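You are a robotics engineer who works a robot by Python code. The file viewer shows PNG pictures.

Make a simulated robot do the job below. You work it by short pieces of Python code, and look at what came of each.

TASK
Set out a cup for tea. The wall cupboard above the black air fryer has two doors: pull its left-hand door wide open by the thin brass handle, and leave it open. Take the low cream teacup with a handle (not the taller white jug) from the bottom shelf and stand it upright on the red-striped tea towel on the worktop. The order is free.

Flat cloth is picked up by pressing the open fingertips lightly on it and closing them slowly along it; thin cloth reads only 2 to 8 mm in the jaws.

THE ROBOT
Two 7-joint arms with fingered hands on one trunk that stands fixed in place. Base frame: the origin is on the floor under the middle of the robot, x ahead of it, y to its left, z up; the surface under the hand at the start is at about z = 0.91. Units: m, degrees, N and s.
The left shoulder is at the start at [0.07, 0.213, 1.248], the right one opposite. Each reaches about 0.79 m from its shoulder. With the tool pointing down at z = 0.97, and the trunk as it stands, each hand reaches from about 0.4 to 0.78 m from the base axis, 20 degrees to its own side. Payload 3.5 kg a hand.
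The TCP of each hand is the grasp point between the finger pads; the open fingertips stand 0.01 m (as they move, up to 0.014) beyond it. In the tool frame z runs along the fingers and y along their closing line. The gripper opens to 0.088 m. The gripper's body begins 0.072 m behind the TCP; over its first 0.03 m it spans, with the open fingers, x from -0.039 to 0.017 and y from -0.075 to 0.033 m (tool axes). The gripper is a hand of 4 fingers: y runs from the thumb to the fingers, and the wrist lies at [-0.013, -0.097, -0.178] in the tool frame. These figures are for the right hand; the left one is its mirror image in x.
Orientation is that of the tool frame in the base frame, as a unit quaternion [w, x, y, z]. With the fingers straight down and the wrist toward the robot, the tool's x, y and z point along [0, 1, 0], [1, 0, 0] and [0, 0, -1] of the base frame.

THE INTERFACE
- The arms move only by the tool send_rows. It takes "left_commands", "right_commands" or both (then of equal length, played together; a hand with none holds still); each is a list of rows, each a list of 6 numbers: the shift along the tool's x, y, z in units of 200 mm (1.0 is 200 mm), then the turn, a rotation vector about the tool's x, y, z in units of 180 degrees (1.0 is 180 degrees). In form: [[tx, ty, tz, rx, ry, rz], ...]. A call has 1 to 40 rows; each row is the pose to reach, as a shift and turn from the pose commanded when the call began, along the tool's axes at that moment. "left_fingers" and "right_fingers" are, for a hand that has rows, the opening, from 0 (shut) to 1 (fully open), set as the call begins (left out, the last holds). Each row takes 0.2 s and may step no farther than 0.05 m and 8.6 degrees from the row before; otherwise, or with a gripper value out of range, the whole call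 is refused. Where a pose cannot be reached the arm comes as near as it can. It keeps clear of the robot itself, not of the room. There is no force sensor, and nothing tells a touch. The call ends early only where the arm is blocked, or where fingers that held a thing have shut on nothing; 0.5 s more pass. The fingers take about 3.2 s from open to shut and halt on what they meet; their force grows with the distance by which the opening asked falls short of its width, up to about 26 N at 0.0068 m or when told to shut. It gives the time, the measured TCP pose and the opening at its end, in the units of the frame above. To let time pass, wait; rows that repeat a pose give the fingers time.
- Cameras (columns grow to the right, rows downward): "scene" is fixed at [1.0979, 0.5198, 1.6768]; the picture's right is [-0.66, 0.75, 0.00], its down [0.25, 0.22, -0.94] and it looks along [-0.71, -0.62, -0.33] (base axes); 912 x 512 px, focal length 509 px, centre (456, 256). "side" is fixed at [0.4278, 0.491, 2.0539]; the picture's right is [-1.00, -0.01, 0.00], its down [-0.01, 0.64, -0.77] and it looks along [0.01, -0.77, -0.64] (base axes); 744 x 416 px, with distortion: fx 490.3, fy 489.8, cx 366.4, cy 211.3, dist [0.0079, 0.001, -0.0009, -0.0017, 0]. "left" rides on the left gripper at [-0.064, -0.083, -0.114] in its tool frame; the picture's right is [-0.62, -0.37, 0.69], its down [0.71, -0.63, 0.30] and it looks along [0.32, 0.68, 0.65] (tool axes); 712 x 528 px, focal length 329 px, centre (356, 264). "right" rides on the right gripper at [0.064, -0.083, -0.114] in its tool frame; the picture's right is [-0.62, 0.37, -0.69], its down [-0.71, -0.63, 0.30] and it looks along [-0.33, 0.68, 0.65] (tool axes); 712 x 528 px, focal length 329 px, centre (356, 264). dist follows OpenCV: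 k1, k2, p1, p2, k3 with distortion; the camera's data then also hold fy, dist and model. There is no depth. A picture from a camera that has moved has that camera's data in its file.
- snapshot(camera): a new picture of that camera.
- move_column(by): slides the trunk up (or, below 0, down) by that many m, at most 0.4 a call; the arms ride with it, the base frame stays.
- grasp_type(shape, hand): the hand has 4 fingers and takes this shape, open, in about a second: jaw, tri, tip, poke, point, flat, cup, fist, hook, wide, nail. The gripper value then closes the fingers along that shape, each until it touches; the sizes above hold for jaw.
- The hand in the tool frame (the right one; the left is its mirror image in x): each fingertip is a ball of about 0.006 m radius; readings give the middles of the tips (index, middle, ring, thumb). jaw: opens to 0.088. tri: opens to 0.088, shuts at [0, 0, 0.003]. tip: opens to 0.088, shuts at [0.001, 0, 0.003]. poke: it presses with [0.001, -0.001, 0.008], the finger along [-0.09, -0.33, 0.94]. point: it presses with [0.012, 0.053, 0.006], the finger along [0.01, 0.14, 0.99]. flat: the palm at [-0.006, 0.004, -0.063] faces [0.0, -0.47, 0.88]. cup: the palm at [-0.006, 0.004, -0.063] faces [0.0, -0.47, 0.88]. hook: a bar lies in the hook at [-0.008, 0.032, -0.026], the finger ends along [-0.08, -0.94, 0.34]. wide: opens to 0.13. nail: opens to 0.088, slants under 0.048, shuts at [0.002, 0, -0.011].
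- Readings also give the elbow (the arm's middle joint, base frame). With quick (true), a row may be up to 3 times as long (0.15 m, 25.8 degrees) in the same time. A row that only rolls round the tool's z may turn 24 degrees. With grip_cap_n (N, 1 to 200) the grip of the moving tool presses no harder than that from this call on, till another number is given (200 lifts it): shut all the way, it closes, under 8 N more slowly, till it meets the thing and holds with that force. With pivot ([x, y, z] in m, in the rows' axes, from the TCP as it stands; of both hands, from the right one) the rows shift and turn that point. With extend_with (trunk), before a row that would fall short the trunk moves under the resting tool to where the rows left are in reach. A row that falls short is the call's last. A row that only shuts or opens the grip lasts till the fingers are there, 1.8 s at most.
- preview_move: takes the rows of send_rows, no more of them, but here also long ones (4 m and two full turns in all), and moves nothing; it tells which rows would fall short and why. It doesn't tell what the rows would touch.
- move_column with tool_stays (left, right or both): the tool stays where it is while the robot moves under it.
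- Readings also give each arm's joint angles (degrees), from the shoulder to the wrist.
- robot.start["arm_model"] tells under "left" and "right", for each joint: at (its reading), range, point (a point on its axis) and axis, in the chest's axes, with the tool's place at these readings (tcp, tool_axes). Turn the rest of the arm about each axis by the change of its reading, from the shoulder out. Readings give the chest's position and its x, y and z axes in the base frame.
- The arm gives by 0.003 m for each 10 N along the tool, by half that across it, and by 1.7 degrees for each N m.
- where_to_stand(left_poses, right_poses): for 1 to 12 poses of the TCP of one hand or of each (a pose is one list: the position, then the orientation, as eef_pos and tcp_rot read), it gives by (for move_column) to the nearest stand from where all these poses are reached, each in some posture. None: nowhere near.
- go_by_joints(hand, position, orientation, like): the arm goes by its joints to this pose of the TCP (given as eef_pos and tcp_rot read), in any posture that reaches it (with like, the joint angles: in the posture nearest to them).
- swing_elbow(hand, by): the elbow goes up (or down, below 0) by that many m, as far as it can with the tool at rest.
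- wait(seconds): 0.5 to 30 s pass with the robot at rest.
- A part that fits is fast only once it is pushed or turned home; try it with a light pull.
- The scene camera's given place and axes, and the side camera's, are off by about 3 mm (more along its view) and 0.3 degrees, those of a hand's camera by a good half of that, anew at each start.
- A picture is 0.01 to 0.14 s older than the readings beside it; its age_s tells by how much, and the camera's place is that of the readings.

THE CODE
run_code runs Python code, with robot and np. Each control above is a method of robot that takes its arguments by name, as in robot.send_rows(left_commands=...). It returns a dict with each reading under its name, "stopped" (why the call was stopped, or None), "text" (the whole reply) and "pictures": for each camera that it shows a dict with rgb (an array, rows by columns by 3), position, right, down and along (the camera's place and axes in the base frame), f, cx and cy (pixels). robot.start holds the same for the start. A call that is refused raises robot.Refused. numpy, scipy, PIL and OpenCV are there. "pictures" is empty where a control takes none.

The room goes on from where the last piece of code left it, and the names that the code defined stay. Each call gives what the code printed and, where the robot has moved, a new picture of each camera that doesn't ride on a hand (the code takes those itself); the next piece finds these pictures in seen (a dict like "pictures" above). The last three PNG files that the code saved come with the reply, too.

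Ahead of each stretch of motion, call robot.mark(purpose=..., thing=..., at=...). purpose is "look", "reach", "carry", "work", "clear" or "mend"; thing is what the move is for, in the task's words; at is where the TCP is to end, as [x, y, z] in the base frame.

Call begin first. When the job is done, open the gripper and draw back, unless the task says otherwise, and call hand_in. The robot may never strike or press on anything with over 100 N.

Request:
begin()

```text
The code runs in /workdir/runs/start0.
clock: 0.0
left_eef_pos: [0.4099, 0.3041, 1.5498]
left_tcp_rot: [-0.001, 0.707, 0.707, -0.001]
left_grip_width: 0.0877
left_shape: jaw
left_fingertips: [[-0.006, 0.0485, 0.002], [0.0089, 0.0505, 0.0028], [0.0229, 0.0501, 0.0005], [0.0001, -0.05, 0.0008]]
left_joint angles: [169.8, 18.3, -0.5, 34.7, -61.7, -103.5, 47.0]
left_elbow: [0.1471, 0.3067, 1.5187]
right_eef_pos: [0.3373, -0.4516, 1.578]
right_tcp_rot: [0.0, 0.707, 0.707, 0.001]
right_grip_width: 0.0875
right_shape: jaw
right_fingertips: [[0.0048, 0.049, 0.0011], [-0.0089, 0.0501, 0.0032], [-0.0235, 0.0498, 0.0002], [0.0004, -0.0496, 0.0009]]
right_joint angles: [169.8, 23.3, -18.5, 14.5, -3.1, -113.9, -26.5]
right_elbow: [0.1441, -0.3381, 1.505]
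trunk travel left (down, up): [-0.811, 0.029]
chest position: [0.0021, -0.0004, 1.2469]
chest axes: [[1.0, 0.0004, -0.0019], [-0.0004, 1.0, 0.0004], [0.0019, -0.0004, 1.0]]
at 0 s; pictures: scene, side
```

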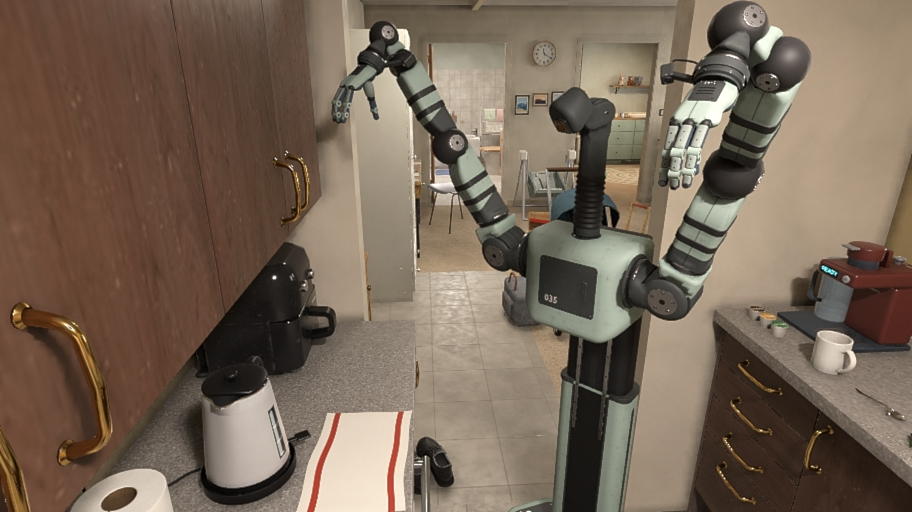

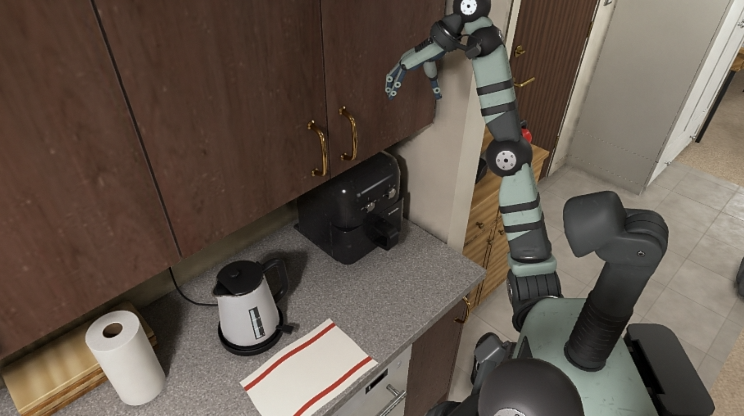

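```python
from PIL import Image
import json
print(robot.start.keys())
print(robot.start["arm_model"])
P={}
for c in ["scene","side","left","right"]:
    r=robot.snapshot(camera=c)
    p=r["pictures"][c]; P[c]=p
    print(c,{k:v for k,v in p.items() if k!='rgb'})
    Image.fromarray(p["rgb"]).save(f"{c}0.png")
for c in ["scene","side"]:
    im=Image.fromarray(P[c]["rgb"]); im.resize((im.width*2,im.height*2),Image.LANCZOS).save(f"{c}0x2.png")
Image.fromarray(np.hstack([P['left']['rgb'],P['right']['rgb']])).save('hands0.png')
```

```text
dict_keys(['stopped', 'text', 'clock', 'left_eef_pos', 'left_tcp_rot', 'left_grip_width', 'left_shape', 'left_fingertips', 'left_joint angles', 'left_elbow', 'right_eef_pos', 'right_tcp_rot', 'right_grip_width', 'right_shape', 'right_fingertips', 'right_joint angles', 'right_elbow', 'trunk travel left (down, up)', 'chest position', 'chest axes', 'pictures', 'arm_model'])
{'left': {'at': [169.82, 18.27, -0.52, 34.7, -61.66, -103.54, 47.0], 'range': [[-66.0, 170.0], [-23.0, 147.0], [-147.0, 147.0], [2.0, 144.0], [-84.0, 84.0], [-115.0, 115.0], [-172.0, 172.0]], 'point': [[0.0677, 0.1459, 0.0002], [0.0677, 0.2134, 0.0002], [0.0824, 0.2412, 0.083], [0.1452, 0.3062, 0.2709], [0.2789, 0.3695, 0.4384], [0.3069, 0.3181, 0.4809], [0.3401, 0.318, 0.4371]], 'axis': [[0.0, -1.0, 0.0004], [-0.9846, 0.0001, 0.1749], [-0.1661, -0.3139, -0.9348], [-0.0638, 0.9494, -0.3074], [-0.7145, 0.1716, 0.6783], [-0.5829, -0.6822, -0.4414], [-0.604, 0.0004, 0.797]], 'slides': [False, False, False, False, False, False, False], 'tcp': [0.4042, 0.3054, 0.3034], 'tool_axes': [[0.0, 1.0, -0.0004], [1.0, 0.0, 0.0027], [0.0027, -0.0004, -1.0]]}, 'right': {'at': [169.76, 23.33, -18.46, 14.45, -3.15, -113.94, -26.5], 'range': [[-66.0, 170.0], [-23.0, 147.0], [-147.0, 147.0],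 [2.0, 144.0], [-84.0, 84.0], [-115.0, 115.0], [-172.0, 172.0]], 'point': [[0.0677, -0.1449, 0.0003], [0.0677, -0.2124, 0.0004], [0.082, -0.2474, 0.0804], [0.1417, -0.3376, 0.2588], [0.2025, -0.4333, 0.4514], [0.2317, -0.4627, 0.5106], [0.2651, -0.4628, 0.4668]], 'axis': [[0.0, -1.0, 0.0004], [0.9844, -0.0001, -0.176], [0.1616, -0.3956, 0.9041], [0.3777, 0.8712, 0.3137], [0.8425, -0.1828, -0.5067], [-0.3561, -0.8949, -0.2691], [0.606, -0.0019, -0.7955]], 'slides': [False, False, False, False, False, False, False], 'tcp': [0.3296, -0.4505, 0.3333], 'tool_axes': [[0.0012, 1.0, -0.0015], [1.0, -0.0012, 0.0053], [0.0053, -0.0015, -1.0]]}}
scene {'position': array([1.0979, 0.5198, 1.6768]), 'right': array([-0.6603,  0.751 ,  0.    ]), 'down': array([ 0.2499,  0.2197, -0.943 ]), 'along': array([-0.7082, -0.6227, -0.3327]), 'f': 508.6, 'cx': 456.0, 'cy': 256.0, 'age_s': 0.04}
side {'position': array([0.4278, 0.491 , 2.0539]), 'right': array([-1.    , -0.0098,  0.    ]), 'down': array([-0.0063,  0.6428, -0.766 ]), 'along': array([ 0.0075, -0.766 , -0.6428]), 'f': 490.3, 'cx': 366.4, 'cy': 211.3, 'fy': 489.8, 'dist': array([ 0.0079,  0.001 , -0.0009, -0.0017,  0.    ]), 'model': 'radial', 'age_s': 0.06}
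left {'position': array([0.3261, 0.2399, 1.663 ]), 'right': array([-0.3671, -0.6197, -0.6937]), 'down': array([-0.6315,  0.7136, -0.3033]), 'along': array([ 0.683 ,  0.3267, -0.6533]), 'f': 328.7, 'cx': 356.0, 'cy': 264.0, 'age_s': 0.051}
right {'position': array([ 0.2511, -0.3874,  1.6941]), 'right': array([ 0.3669, -0.6191,  0.6944]), 'down': array([-0.6302, -0.7144, -0.304 ]), 'along': array([ 0.6843, -0.326 , -0.6523]), 'f': 328.7, 'cx': 356.0, 'cy': 264.0, 'age_s': 0.037}
at 0 s; pictures: scene0x2.png, side0x2.png, hands0.png
```

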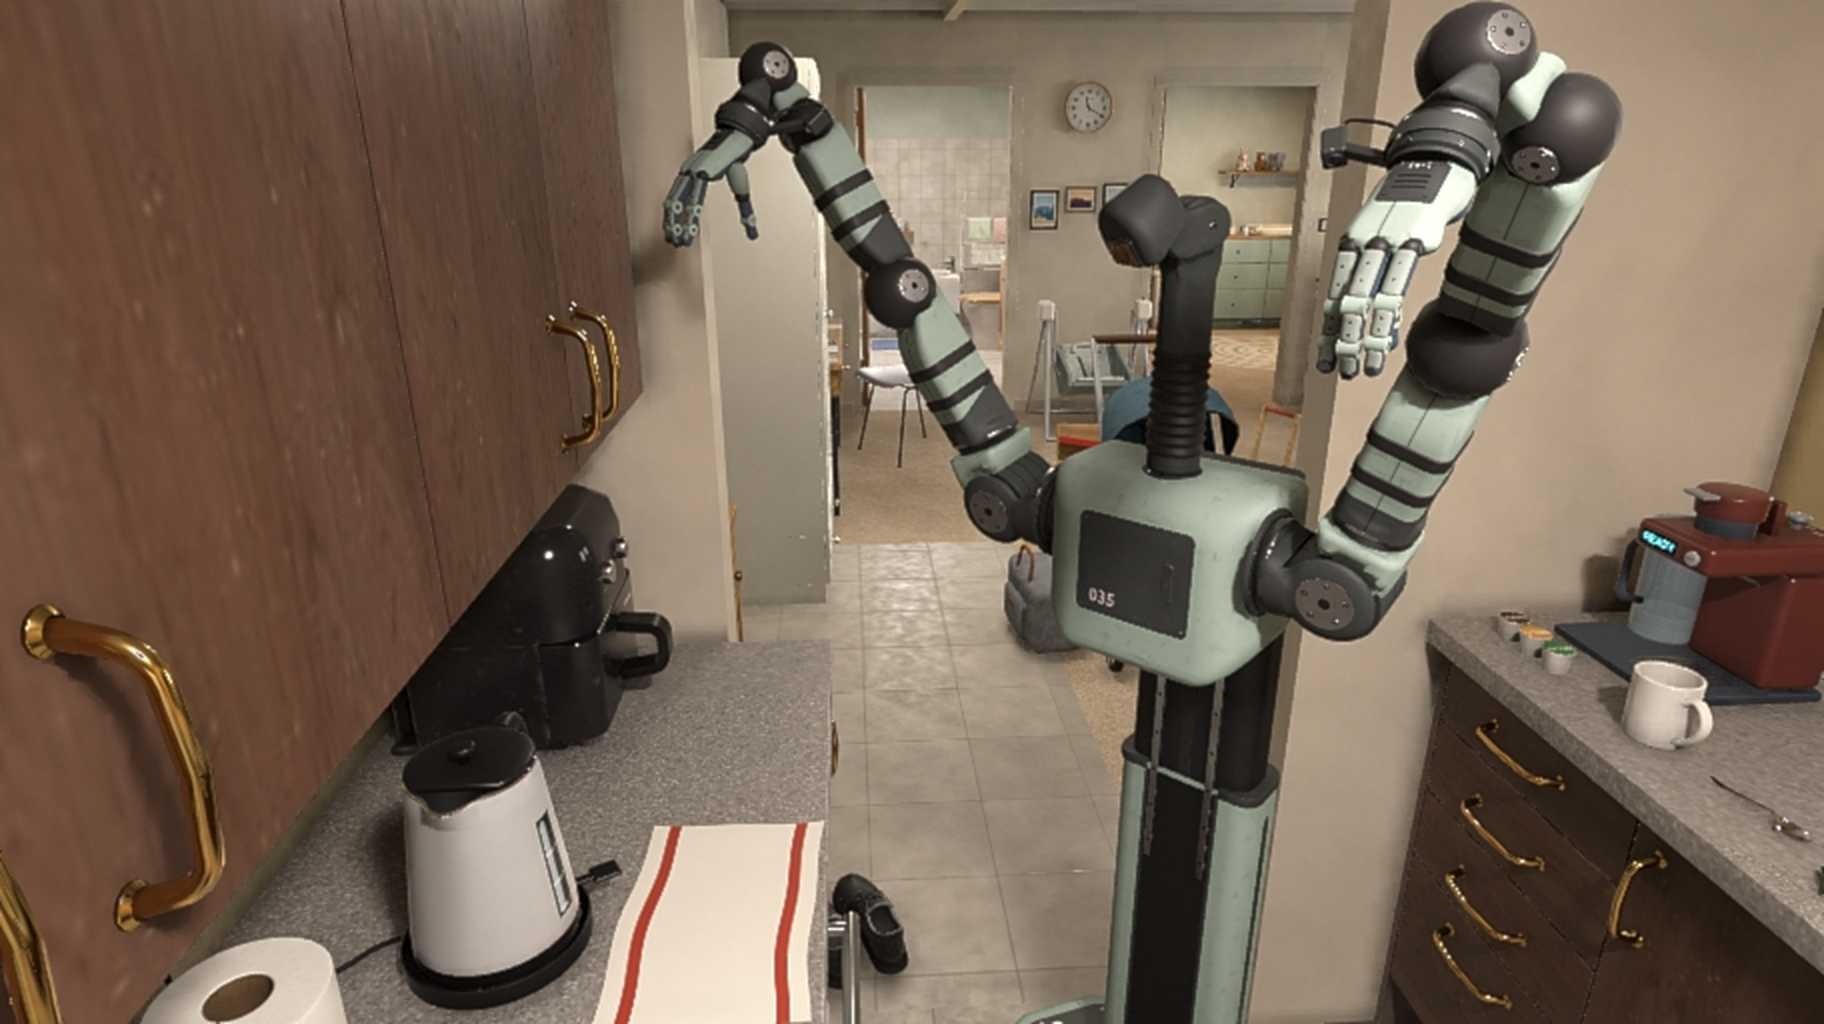

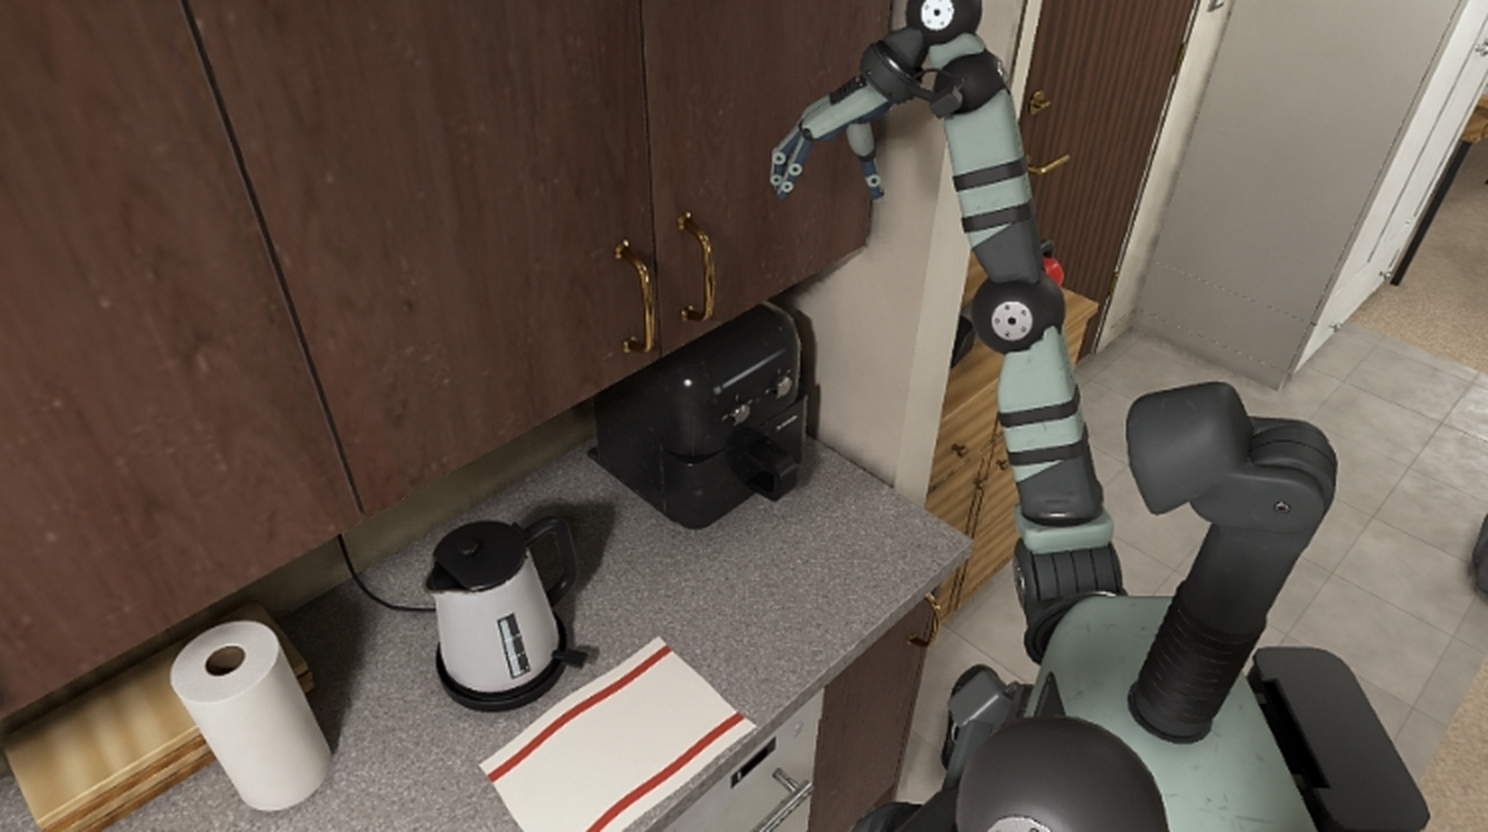

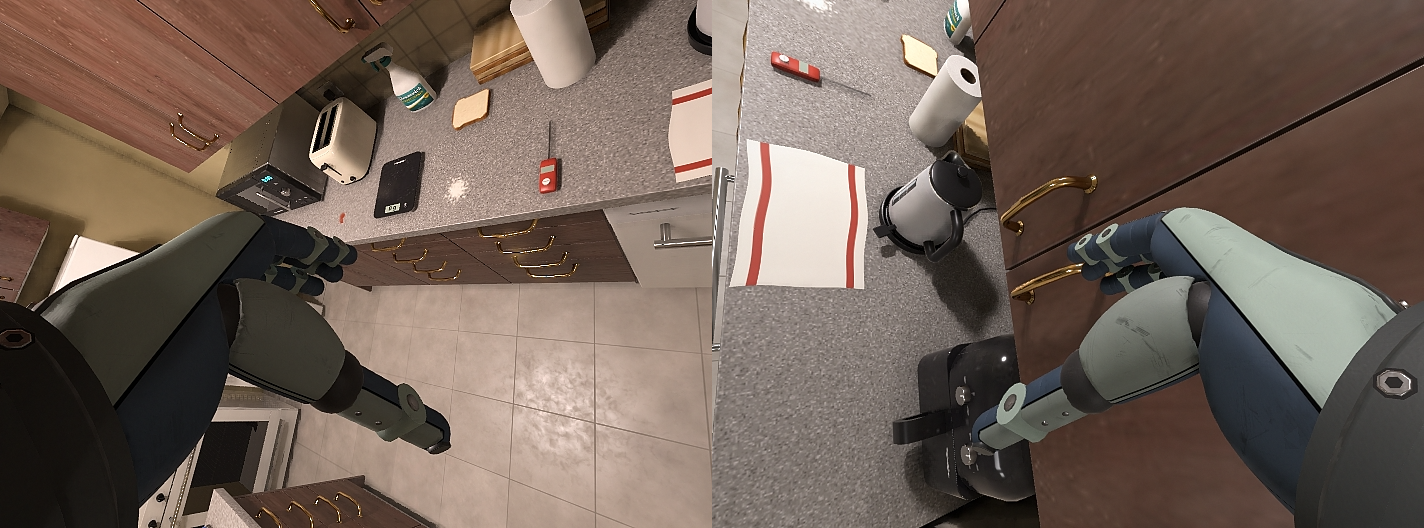

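```python
import cv2
from PIL import ImageDraw
from scipy.spatial.transform import Rotation as Rot, Slerp
np.set_printoptions(precision=4,suppress=True)
def camR(p):
    M=np.array([p['right'],p['down'],p['along']],float)
    U,S,Vt=np.linalg.svd(M); return U@Vt
def ray(p,u,v):
    K=np.array([[p['f'],0,p['cx']],[0,p.get('fy',p['f']),p['cy']],[0,0,1.]])
    d=np.array(p.get('dist',np.zeros(5)),float)
    xy=cv2.undistortPoints(np.array([[[u,v]]],float),K,d)[0,0]
    r=camR(p).T@np.array([xy[0],xy[1],1]); return np.array(p['position'],float),r/np.linalg.norm(r)
def proj(p,X):
    X=np.atleast_2d(np.array(X,float))
    K=np.array([[p['f'],0,p['cx']],[0,p.get('fy',p['f']),p['cy']],[0,0,1.]])
    d=np.array(p.get('dist',np.zeros(5)),float)
    Xc=(X-p['position'])@camR(p).T
    return cv2.projectPoints(Xc,np.zeros(3),np.zeros(3),K,d)[0][:,0]
def tri(*obs):
    A=np.zeros((3,3));b=np.zeros(3);L=[]
    for p,u,v in obs:
        o,r=ray(p,u,v);M=np.eye(3)-np.outer(r,r);A+=M;b+=M@o;L.append((M,o))
    X=np.linalg.solve(A,b)
    return X,[round(float(np.linalg.norm(M@(X-o))),4) for M,o in L]
def onz(p,u,v,z):
    o,r=ray(p,u,v);return o+r*(z-o[2])/r[2]
def onplane(p,u,v,P0,n):
    o,r=ray(p,u,v);return o+r*((np.array(P0)-o)@n)/(r@n)
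def crop(p,x0,y0,x1,y1,s,name,pts=None,step=20,gain=1.0):
    a=p['rgb']
    if gain!=1.0: a=(255*(a/255.)**(1/gain)).astype(np.uint8)
    im=Image.fromarray(a).crop((x0,y0,x1,y1)).resize(((x1-x0)*s,(y1-y0)*s),Image.BICUBIC)
    d=ImageDraw.Draw(im)
    for x in range((x0//step+1)*step,x1,step):
        X=(x-x0+.5)*s; d.line([X,0,X,8],fill='cyan'); d.text((X+2,8),str(x),fill='cyan')
    for y in range((y0//step+1)*step,y1,step):
        Y=(y-y0+.5)*s; d.line([0,Y,8,Y],fill='cyan'); d.text((10,Y-5),str(y),fill='cyan')
    if pts is not None:
        for u,v in proj(p,pts):
            X=(u-x0+.5)*s;Y=(v-y0+.5)*s; d.ellipse([X-2,Y-2,X+2,Y+2],outline='lime')
    if name: im.save(name)
    return im
crop(P['scene'],250,130,350,250,8,'a.png',step=10,gain=1.3)
crop(P['side'],290,90,380,200,8,'b.png',step=10,gain=1.3)
crop(P['right'],270,160,410,320,6,'c.png',step=10,gain=1.3)
```

```text
at 0 s; pictures: a.png, b.png, c.png
```

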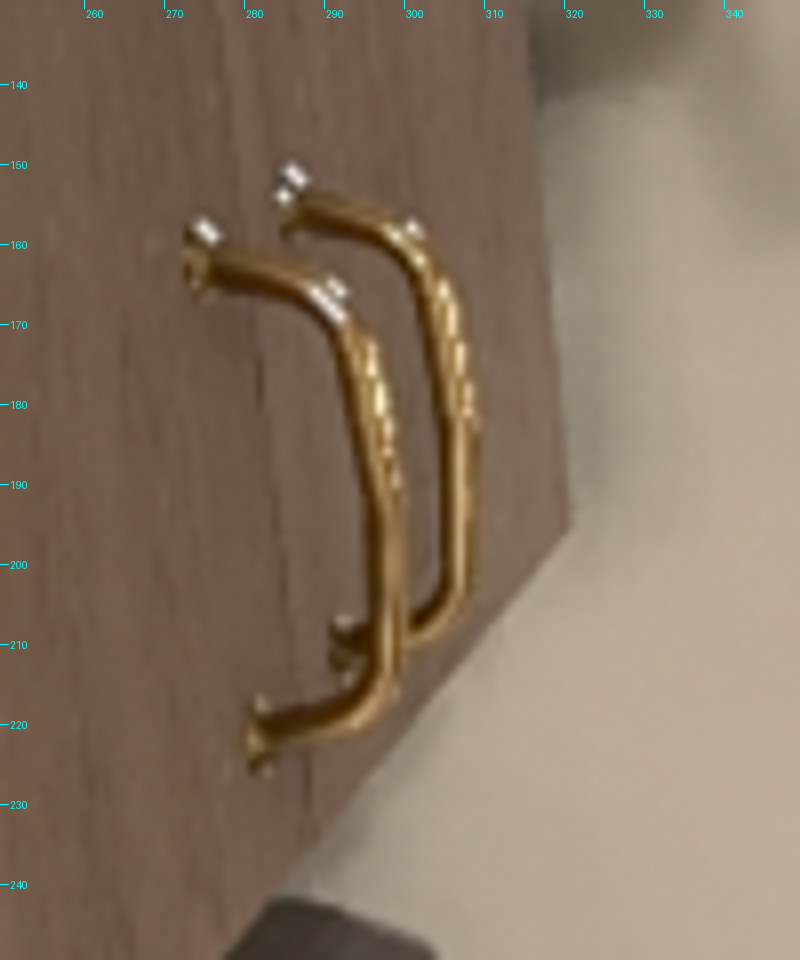

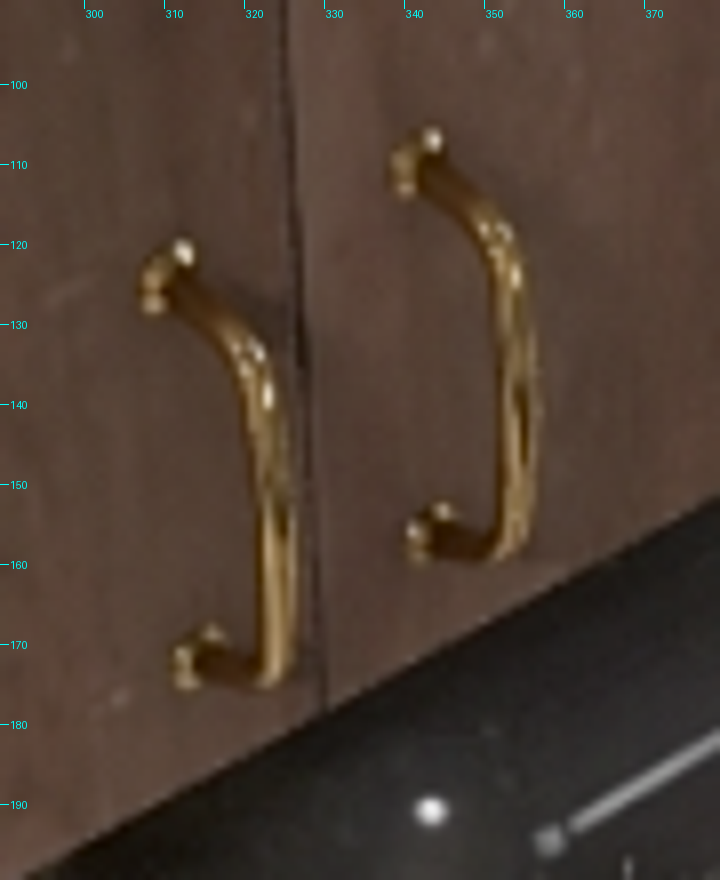

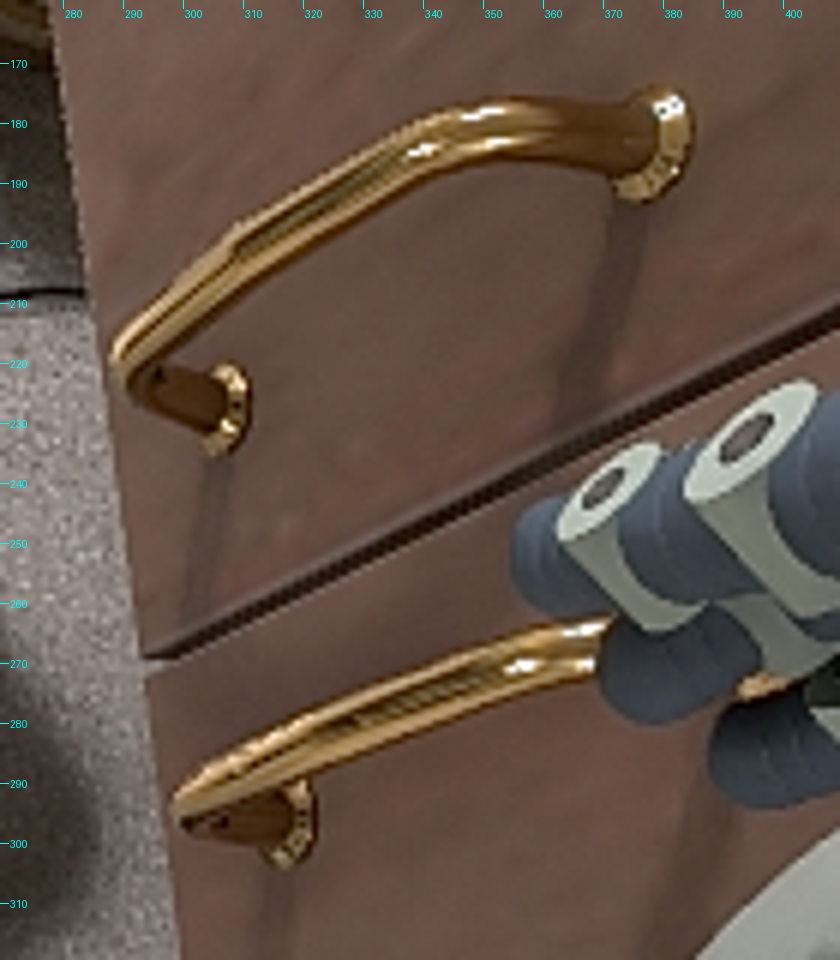

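```python
S,D,Rr,Lf=P['scene'],P['side'],P['right'],P['left']
print('L top',tri((S,274.5,162),(D,310.5,124),(Rr,378,183.5)))
print('L bot',tri((S,281.7,221.5),(D,314.3,171.7),(Rr,306.5,227.5)))
print('R top',tri((S,285.7,154.8),(D,341.7,109.7)))
print('R bot',tri((S,292.3,210.3),(D,343.3,156),(Rr,317.5,296)))
print('gap bot',tri((S,288.5,235),(D,330,178.5),(Rr,293.5,270.5)))
print('L mid',tri((S,297.6,193),(D,324,153),(Rr,310,201)))
print('right corner',tri((S,320.8,195),(D,433.5,122)))
print('hinge bot',tri((S,224.5,315),(D,181,259)))
print('towel',tri((S,327,413),(D,330,319),(Rr,152,288)),tri((S,412,411),(D,377.5,362),(Rr,18,286)),tri((D,240,382),(Rr,153,167)))
crop(P['scene'],170,260,270,360,8,'a.png',step=10,gain=1.3)
crop(P['side'],140,210,230,300,8,'b.png',step=10,gain=1.3)
crop(P['right'],220,0,360,120,6,'c.png',step=10,gain=1.3)
```

```text
L top (array([ 0.5566, -0.4546,  1.5091]), [0.0024, 0.0028, 0.0027])
L bot (array([ 0.5565, -0.4535,  1.3825]), [0.0023, 0.0033, 0.003])
R top (array([ 0.4939, -0.5127,  1.5134]), [0.0002, 0.0002])
R bot (array([ 0.4906, -0.5189,  1.3838]), [0.0022, 0.0038, 0.003])
gap bot (array([ 0.5246, -0.4874,  1.3386]), [0.0018, 0.0026, 0.0022])
L mid (array([ 0.5277, -0.4264,  1.4466]), [0.0012, 0.0061, 0.0049])
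right corner (array([ 0.2473, -0.7609,  1.3436]), [0.002, 0.002])
hinge bot (array([ 0.8081, -0.203 ,  1.3391]), [0.0026, 0.0026])
towel (array([ 0.5384, -0.3819,  0.9213]), [0.0016, 0.0021, 0.0013]) (array([ 0.4006, -0.2394,  0.9217]), [0.0044, 0.0053, 0.0025]) (array([ 0.7531, -0.1797,  0.9226]), [0.001, 0.001])
at 0 s; pictures: a.png, b.png, c.png
```

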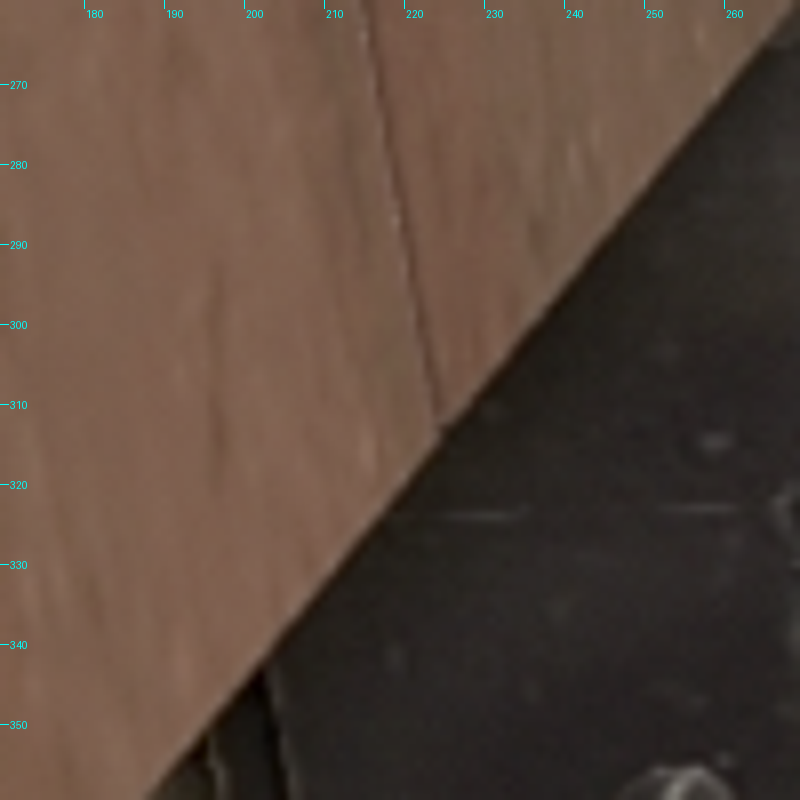

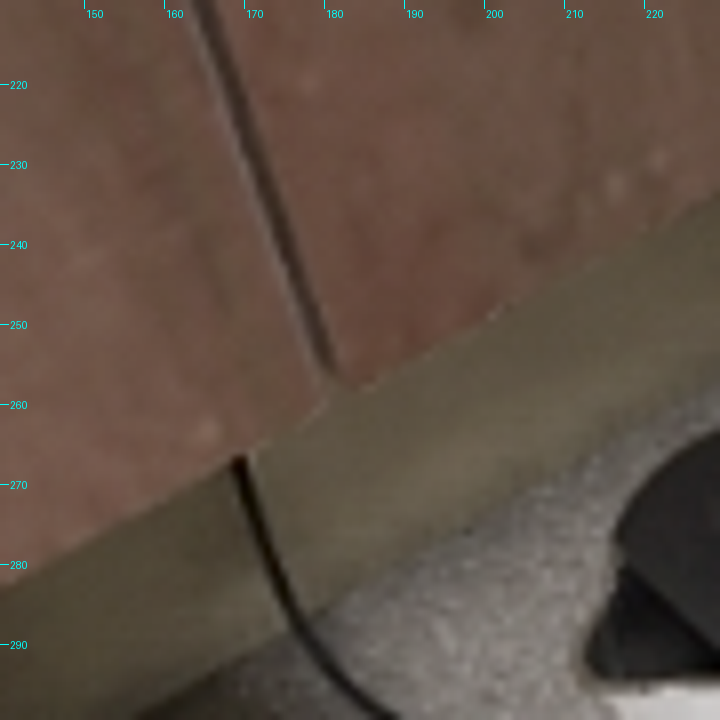

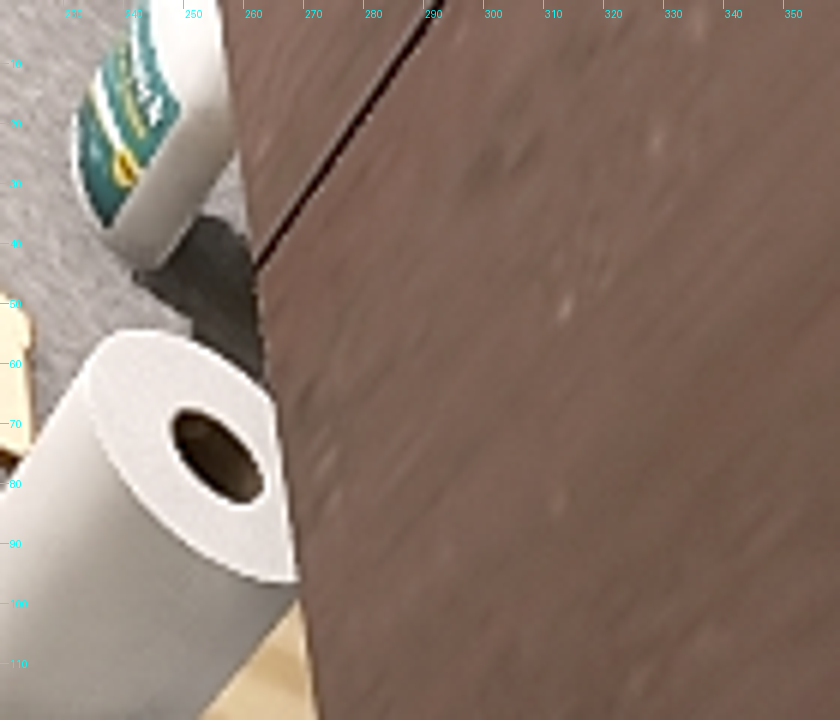

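```python
from scipy.optimize import least_squares
print('hinge bot',tri((S,224.5,314),(D,181.5,259),(Rr,261.5,44.5)))
AM=robot.start['arm_model']
cur=dict(robot.start)
U=np.array([1,1,0])/2**.5; N=np.array([-1,1,0])/2**.5; Z=np.array([0,0,1.])
def unz(X): X=np.array(X); return np.stack([X@U,X@N,X@Z],-1)
def W(u,n,z): return u*U+n*N+z*Z
def q2R(q): return Rot.from_quat([q[1],q[2],q[3],q[0]]).as_matrix()
def R2q(R): q=Rot.from_matrix(R).as_quat(); return [float(q[3]),float(q[0]),float(q[1]),float(q[2])]
def fk(h,q,chest=None):
    m=AM[h]; R=np.eye(3); t=np.zeros(3); pts=[]
    for i in range(7):
        p=np.array(m['point'][i]);a=np.array(m['axis'][i]);a=a/np.linalg.norm(a)
        pts.append(R@p+t)
        th=np.radians(q[i]-m['at'][i]);K=np.array([[0,-a[2],a[1]],[a[2],0,-a[0]],[-a[1],a[0],0]])
        Ri=np.eye(3)+np.sin(th)*K+(1-np.cos(th))*K@K
        t=t+R@(p-Ri@p); R=R@Ri
    C=np.array(cur['chest axes']).T; c=np.array(cur['chest position'] if chest is None else chest)
    return C@(R@np.array(m['tcp'])+t)+c, C@R@np.array(m['tool_axes']).T, np.array(pts)@C.T+c
for h in ['left','right']:
    p,R,pts=fk(h,cur[h+'_joint angles']); print(p,cur[h+'_eef_pos'],R,pts)
def ik(h,p,R,q0,w=0.0003,chest=None):
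    lo,hi=np.array(AM[h]['range']).T
    q0=np.clip(q0,lo+.01,hi-.01)
    def f(q):
        pp,RR,_=fk(h,q,chest)
        return np.r_[(pp-p)*10,Rot.from_matrix(RR@R.T).as_rotvec()*2,w*(q-q0)]
    s=least_squares(f,q0,bounds=(lo,hi),x_scale=50)
    return s.x,np.linalg.norm(s.fun[:3])/10,np.degrees(np.linalg.norm(s.fun[3:6])/2)
def Rz(a): return Rot.from_euler('z',a,degrees=True).as_matrix()
def tool(head,pitch=0,flip=False,roll=0):
    # z heading, pitched up by pitch; x up (flip: down)
    z=np.array([np.cos(np.radians(pitch)),0,np.sin(np.radians(pitch))]);x=np.array([-z[2],0,z[0]])
    if flip:x=-x
    y=np.cross(z,x); return Rz(head)@np.array([x,y,z]).T@Rz(roll)
H=W(0.425,-0.722,0); B0=W(0.072,-0.675,1.447)
def bar(a): return H+Rz(-a)@(B0-H)
rng=np.random.default_rng(0)
def sols(h,p,R,n=12):
    lo,hi=np.array(AM[h]['range']).T;out=[]
    for i in range(n):
        q,e,er=ik(h,p,R,lo+(hi-lo)*(0.15+0.7*rng.random(7)),w=0.00005)
        if e<0.002 and er<1: out.append(q)
    return out
for a,hd in [(0,-45),(0,-20),(45,-45),(95,-55)]:
    R=tool(hd,0,True);p=bar(a)+0.01*R[:,2]
    print(a,hd,p)
    for q in sols('right',p,R): print('   ',q.round(0),fk('right',q)[2][3])
```

```text
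hinge bot (array([ 0.8065, -0.2055,  1.337 ]), [0.0012, 0.0036, 0.0029])
[0.4069 0.305  1.5496] [0.4099, 0.3041, 1.5498] [[ 0.0006  1.      0.0012]
 [ 1.     -0.0006 -0.0005]
 [-0.0005  0.0012 -1.    ]] [[0.0697 0.1455 1.247 ]
 [0.0697 0.213  1.2471]
 [0.0846 0.2408 1.3298]
 [0.1478 0.3059 1.5176]
 [0.2818 0.3692 1.6848]
 [0.3099 0.3178 1.7272]
 [0.343  0.3177 1.6834]]
[ 0.3325 -0.4508  1.5795] [0.3373, -0.4516, 1.578] [[ 0.0017  1.      0.0038]
 [ 1.     -0.0017 -0.0009]
 [-0.0009  0.0038 -1.    ]] [[ 0.0699 -0.1453  1.247 ]
 [ 0.0699 -0.2128  1.2471]
 [ 0.0843 -0.2478  1.3271]
 [ 0.1443 -0.3379  1.5054]
 [ 0.2055 -0.4336  1.6979]
 [ 0.2348 -0.4631  1.757 ]
 [ 0.2681 -0.4632  1.7131]]
0 -45 [ 0.5353 -0.4335  1.447 ]
    [  80.   -3. -140.  110.   24.   96.   73.] [ 0.3652 -0.214   1.2195]
    [ 132.   75.   98.  107.   58.   29. -154.] [ 0.1441 -0.491   1.3181]
    [ 138.   75.   90.  108.   57.   28. -153.] [ 0.1384 -0.491   1.3235]
    [170.  -7. -50. 109. -44.  23. -95.] [ 0.1395 -0.1977  1.5349]
    [ 115.   74.  119.  107.   63.   31. -157.] [ 0.1603 -0.4894  1.3037]
    [170.  -7. -50. 109. -44.  23. -95.] [ 0.1395 -0.1977  1.5349]
    [170.  -7. -50. 109. -44.  23. -95.] [ 0.1395 -0.1977  1.5349]
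    [ 141.   75.   86.  108.   56.   28. -153.] [ 0.1358 -0.4909  1.326 ]
0 -20 [ 0.5376 -0.4298  1.447 ]
    [ 103.   -7. -113.  100.   18.  115.   43.] [ 0.3558 -0.2009  1.3249]
    [ 109.   81.  123.   97.   50.   -5. -172.] [ 0.1297 -0.5008  1.284 ]
    [ -60.   98.  -71.   97.   48.   -6. -171.] [ 0.1233 -0.5014  1.289 ]
    [ 103.   -7. -113.  100.   18.  115.   43.] [ 0.3558 -0.2009  1.3249]
    [ 101.   -7. -117.  100.   11.  115.   40.] [ 0.3582 -0.204   1.316 ]
    [ 170.   15.  -51.   93.  -70.    6. -110.] [ 0.1362 -0.3118  1.5186]
45 -45 [ 0.4651 -0.1701  1.447 ]
    [167.  24.  70. 125.  84.  23. -77.] [ 0.143  -0.3099  1.5175]
    [170.  23.  66. 125.  80.  22. -77.] [ 0.1304 -0.3049  1.5223]
    [167.  24.  70. 125.  84.  23. -77.] [ 0.143  -0.3099  1.5175]
95 -55 [0.6259 0.0824 1.447 ]
at 0 s; pictures: none, as the robot has not moved
```

```python
import time
def fkJ(h,q,chest=None):
    m=AM[h]; R=np.eye(3); t=np.zeros(3); pts=[];ax=[]
    for i in range(7):
        p=MP[h][i];a=MA[h][i];K=MK[h][i]
        pts.append(R@p+t);ax.append(R@a)
        th=np.radians(q[i]-m['at'][i])
        Ri=I3+np.sin(th)*K+(1-np.cos(th))*(K@K)
        t=t+R@(p-Ri@p); R=R@Ri
    C=np.array(cur['chest axes']).T; c=np.array(cur['chest position'] if chest is None else chest)
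    p=C@(R@np.array(m['tcp'])+t)+c; pts=np.array(pts)@C.T+c; ax=np.array(ax)@C.T
    J=np.vstack([np.cross(ax,p-pts).T,ax.T])
    return p,C@R@np.array(m['tool_axes']).T,pts,J
I3=np.eye(3)
MP={h:np.array(AM[h]['point']) for h in AM}
MA={h:np.array(AM[h]['axis'])/np.linalg.norm(AM[h]['axis'],axis=1)[:,None] for h in AM}
MK={h:[np.array([[0,-a[2],a[1]],[a[2],0,-a[0]],[-a[1],a[0],0]]) for a in MA[h]] for h in AM}
def ik2(h,p,R,q0,chest=None,it=60,center=0.0):
    lo,hi=np.array(AM[h]['range']).T; q=np.clip(np.array(q0,float),lo,hi);Wt=np.array([1,1,1,.25,.25,.25])
    for k in range(it):
        pp,RR,_,J=fkJ(h,q,chest)
        e=np.r_[p-pp,cv2.Rodrigues(R@RR.T)[0][:,0]]*Wt
        if np.linalg.norm(e)<2e-4 and (center==0 or k>it-10): break
        Jw=J*Wt[:,None]
        free=np.ones(7)
        for _ in range(2):
            Jf=Jw*free; Ji=Jf.T@np.linalg.inv(Jf@Jf.T+2e-4*np.eye(6)); dq=np.degrees(Ji@e)
            if center and k<it-12:
                g=-center*(1/(hi-q+3)**2-1/(q-lo+3)**2)*1000; g=np.clip(g,-8,8)*free; dq=dq+(np.eye(7)-Ji@Jf)@g
            bad=((q<=lo)&(dq<0))|((q>=hi)&(dq>0))
            if not bad.any():break
            free[bad]=0
        dq*=min(1,20/np.abs(dq).max()); q=np.clip(q+dq,lo,hi)
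    return q,np.linalg.norm(e),np.minimum(q-lo,hi-q).min()
def best(h,p,R,n=8,chest=None):
    lo,hi=np.array(AM[h]['range']).T;out=[]
    for i in range(n):
        q,e,m=ik2(h,p,R,lo+(hi-lo)*(0.15+0.7*rng.random(7)),chest,center=1)
        if e<0.001: out.append((m,q))
    return sorted(out,key=lambda x:-x[0])
t0=time.time()
for h,flip in [('right',False),('right',True),('left',False)]:
  print(h,flip)
  for a in [0,25,50,75,95]:
    for phi in [-30,0,30,60,90,110]:
        hd=-45-a+phi
        R=tool(hd,0,flip if h=='right' else not flip);p=bar(a)+0.01*R[:,2]
        o=best(h,p,R,6)
        if o: print(a,phi,round(o[0][0]),o[0][1].round(0),fk(h,o[0][1])[2][3].round(2))
print(time.time()-t0)
```

```text
right False
0 -30 10 [ 115.  -13.  -99.   32.  -68.  -91. -140.] [ 0.33 -0.18  1.38]
0 0 8 [148. -15. -11.  82.  73. -13. 116.] [ 0.25 -0.14  1.48]
0 30 6 [ -57.  120. -107.  106.  -68.  109.  -76.] [ 0.22 -0.45  1.33]
0 60 18 [123.  76. 105. 110.  66.  43.  31.] [ 0.15 -0.49  1.31]
0 90 40 [130.  86.  94.  98.  43.   1.   8.] [ 0.11 -0.5   1.28]
0 110 33 [ -33.   99. -112.   80.   34.  -31.    2.] [ 0.12 -0.5   1.3 ]
25 90 9 [   1.  131. -133.  133.   75.   31.   84.] [ 0.09 -0.42  1.46]
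25 110 15 [143.  79.  94. 129.  66.  23.  44.] [ 0.12 -0.5   1.32]
right True
0 -30 18 [ 88.  50. 127. 104. -60.  97.  85.] [ 0.28 -0.42  1.26]
0 0 18 [ 134.   75.   95.  107.   58.   29. -154.] [ 0.14 -0.49  1.32]
0 30 0 [ 170.   20.  -49.   88.  -73.    1. -111.] [ 0.14 -0.34  1.51]
0 60 16 [130.  67.  97.  52.  65. -59. 156.] [ 0.18 -0.47  1.34]
25 -30 1 [169. -21.  15.  97.  76. -12. -63.] [ 0.15 -0.1   1.51]
25 30 15 [  -7.  122. -119.  129.   67.   26. -112.] [ 0.11 -0.45  1.42]
25 90 9 [ 125.   83.  101.  103.   33.  -41. -163.] [ 0.12 -0.5   1.29]
25 110 18 [ 140.   76.   71.   87.    6.  -68. -154.] [ 0.14 -0.49  1.32]
50 60 5 [165.  29.  73. 126.  75.  25. -85.] [ 0.15 -0.33  1.51]
75 90 17 [153.   6.  74.  99.  67.  29. -91.] [ 0.21 -0.22  1.51]
75 110 22 [ 148.   25.   75.  109.   41.   29. -115.] [ 0.22 -0.31  1.48]
95 90 0 [ 116.  -23.  115.   37.   40.   77. -167.] [ 0.3  -0.07  1.37]
95 110 16 [ 122.   -7.  102.   60.   57.   52. -140.] [ 0.31 -0.15  1.41]
left False
25 -30 21 [115.  -2. 101.  77.  22.  15.  23.] [0.33 0.17 1.38]
25 0 8 [132. -15.  96.  75.  51.  39.  57.] [0.27 0.11 1.44]
50 -30 46 [110.  23.  99.  84.  11. -27.  18.] [0.33 0.3  1.35]
50 0 39 [113.  26. 106. 105.  29.  17.  28.] [0.32 0.32 1.36]
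50 30 27 [143.  10.  87. 107.  57.  37.  77.] [0.25 0.24 1.48]
50 60 0 [162. -19.  76.  87.  84.  16. 108.] [0.16 0.09 1.5 ]
75 -30 19 [107.   8.  98.  24.   0. -96.  19.] [0.35 0.23 1.34]
75 0 50 [120.  36.  74.  77. -14. -43.  32.] [0.29 0.36 1.37]
75 30 29 [141.  42.  59. 104.  -2.  -1.  36.] [0.23 0.39 1.42]
75 90 9 [161.  -0.  62. 104.  74.  23. 107.] [0.18 0.19 1.52]
75 110 0 [163. -21.  53.  86.  84.   4. 112.] [0.16 0.09 1.5 ]
95 30 49 [110.  33.  93.  51.  16. -54.   8.] [0.32 0.35 1.34]
95 60 29 [141.  39.  46.  87.  -9.  -7.  38.] [0.24 0.38 1.42]
95 90 37 [113.  39. 105.  99.  47.  39.  29.] [0.29 0.38 1.35]
95 110 18 [152.  13.  52.  96.  56.  32.  85.] [0.22 0.26 1.5 ]
6.131628036499023
at 0 s; pictures: none, as the robot has not moved
```

```python
def headof(a): return np.interp(a,[0,15,30,50,70,85,95],[-38,-26,-18,-16,-24,-36,-44])
def doorpose(a,deep=0.013):
    R=tool(headof(a),0,True);p=bar(a)+deep*R[:,2]-0.009*Z; return p,R
q=np.array([134,75,95,107,58,29,-154.])
p0,R0=doorpose(0)
for back in [0,0.04,0.07,0.1]:
    qq,e,m=ik2('right',p0-back*R0[:,2],R0,q,center=1);print('back',back,qq.round(0),round(e,4),round(m))
    if back==0.07: qpre=qq
for a in range(0,101,10):
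    p,R=doorpose(a);q,e,m=ik2('right',p,R,q,center=1);print(a,'phi',round(headof(a)+45+a),p,q.round(0),round(e,4),round(m),fk('right',q)[2][3])
qs=np.array(cur['right_joint angles'])
for s in np.linspace(0,1,11):
    p,R,pts=fk('right',qs+(qpre-qs)*s);print(round(s,1),'tcp',unz(p),'fing',unz(p+R@[0,.06,0]),'wrist',unz(pts[5]),'elb',unz(pts[3]))
def rows_for(poses,p0,R0):
    return [list(map(float,np.r_[R0.T@(p-p0)/0.2,Rot.from_matrix(R0.T@R).as_rotvec()/np.pi])) for p,R in poses]
def line(pa,Ra,pb,Rb,n):
    sl=Slerp([0,1],Rot.from_matrix([Ra,Rb]));return [(pa+(pb-pa)*s,sl(s).as_matrix()) for s in np.linspace(0,1,n+1)[1:]]
pc=np.array(cur['right_eef_pos']);Rc=q2R(cur['right_tcp_rot'])
ps=line(pc,Rc,p0-0.07*R0[:,2],R0,14)+line(p0-0.07*R0[:,2],R0,p0,R0,2)+[doorpose(a) for a in range(5,96,5)]
r=robot.preview_move(right_commands=rows_for(ps,pc,Rc));print(r['text'])
```

```text
back 0 [ 137.   80.   90.  107.   50.   19. -159.] 0.0 13
back 0.04 [ 136.   81.   97.  115.   59.   22. -152.] 0.0 20
back 0.07 [ 138.   81.   99.  121.   65.   22. -145.] 0.0 19
back 0.1 [ 144.   80.   98.  126.   71.   22. -137.] 0.0 13
0 phi 7 [ 0.5385 -0.4344  1.438 ] [ 137.   80.   90.  107.   50.   19. -159.] 0.0 13 [ 0.1258 -0.498   1.3059]
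10 phi 25 [ 0.5062 -0.3805  1.438 ] [ 136.   82.   97.  116.   55.   14. -153.] 0.0 19 [ 0.1162 -0.5009  1.2995]
20 phi 42 [ 0.4832 -0.3217  1.438 ] [ 136.   81.  101.  124.   57.   12. -145.] 0.0 20 [ 0.119  -0.4993  1.3055]
30 phi 57 [ 0.4703 -0.26    1.438 ] [ 138.   76.  101.  129.   57.   13. -137.] 0.0 15 [ 0.1337 -0.4916  1.3251]
40 phi 68 [ 0.4677 -0.1978  1.438 ] [ 142.   65.   97.  132.   61.   20. -125.] 0.0 12 [ 0.1606 -0.4675  1.3689]
50 phi 79 [ 0.476 -0.136  1.438] [ 145.   52.   92.  130.   61.   26. -115.] 0.0 14 [ 0.1864 -0.4272  1.4155]
60 phi 85 [ 0.4945 -0.0777  1.438 ] [ 150.   34.   84.  123.   64.   31. -102.] 0.0 20 [ 0.203  -0.3537  1.4715]
70 phi 91 [ 0.5229 -0.0235  1.438 ] [151.  18.  78. 111.  65.  33. -95.] 0.0 19 [ 0.2157 -0.2754  1.4976]
80 phi 93 [0.5599 0.0241 1.438 ] [151.  -1.  72.  90.  67.  30. -91.] 0.0 17 [ 0.2226 -0.1812  1.4993]
90 phi 95 [0.6046 0.0645 1.438 ] [ 137.  -15.   80.   58.   71.   37. -108.] 0.0 8 [ 0.2631 -0.1074  1.4459]
100 phi 101 [0.6564 0.0971 1.438 ] [ 115.  -23.  111.   33.   33.   66. -171.] 0.0002 0 [ 0.3028 -0.0726  1.3656]
0.0 tcp [-0.0837 -0.5539  1.5795] fing [-0.0414 -0.5964  1.5798] wrist [-0.1614 -0.4935  1.757 ] elb [-0.1369 -0.3409  1.5054]
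0.1 tcp [-0.0305 -0.6172  1.5325] fing [ 0.0199 -0.6489  1.5397] wrist [-0.1429 -0.5759  1.6963] elb [-0.1429 -0.3649  1.4898]
0.2 tcp [ 0.0262 -0.6578  1.4832] fing [ 0.0798 -0.6806  1.4976] wrist [-0.1106 -0.6312  1.6306] elb [-0.1503 -0.386   1.4726]
0.3 tcp [ 0.0805 -0.677   1.4371] fing [ 0.1347 -0.6925  1.4576] wrist [-0.0717 -0.6583  1.5699] elb [-0.1593 -0.4041  1.454 ]
0.4 tcp [ 0.1271 -0.6783  1.3993] fing [ 0.1811 -0.6872  1.4241] wrist [-0.0338 -0.6604  1.5216] elb [-0.1701 -0.4191  1.4344]
0.5 tcp [ 0.1611 -0.6678  1.3735] fing [ 0.2148 -0.6698  1.4003] wrist [-0.004  -0.6432  1.4887] elb [-0.1829 -0.431   1.4138]
0.6 tcp [ 0.1791 -0.6526  1.3612] fing [ 0.2327 -0.6475  1.3877] wrist [ 0.0128 -0.6132  1.4706] elb [-0.1975 -0.4395  1.3926]
0.7 tcp [ 0.1791 -0.6392  1.3627] fing [ 0.2332 -0.6274  1.386 ] wrist [ 0.0146 -0.576   1.4632] elb [-0.2139 -0.4445  1.371 ]
0.8 tcp [ 0.1603 -0.6307  1.3771] fing [ 0.2156 -0.6148  1.3942] wrist [ 0.0018 -0.5356  1.4609] elb [-0.2318 -0.4457  1.3492]
0.9 tcp [ 0.1222 -0.626   1.4031] fing [ 0.1796 -0.6108  1.4117] wrist [-0.0222 -0.4945  1.4581] elb [-0.2509 -0.4428  1.3274]
1.0 tcp [ 0.0651 -0.6184  1.438 ] fing [ 0.1246 -0.6111  1.438 ] wrist [-0.0528 -0.4537  1.4506] elb [-0.2708 -0.4357  1.3062]
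right hand would fall short: row 4, 5, 6, 7, 8, 9, 10, 11, 12, 13, 14, 15, 16, 17, 18, 19, 20, 21, 22, 23, 24, 25, 26, 27, 28, 29, 30, 31, 32, 33, 34, 35 (row 4: joint 1, 5, 6 at its end (1 is at the shoulder); short by 0.014 m and 7.0 degrees; another posture of the arm reaches the last pose; with extend_with the robot looks for a place from which the rows are in reach)
right fingertips at the last pose, as now bent (base frame): [[0.662, 0.115, 1.434], [0.664, 0.115, 1.448], [0.662, 0.117, 1.462], [0.593, 0.045, 1.439]]
at 0 s; pictures: scene, side
```

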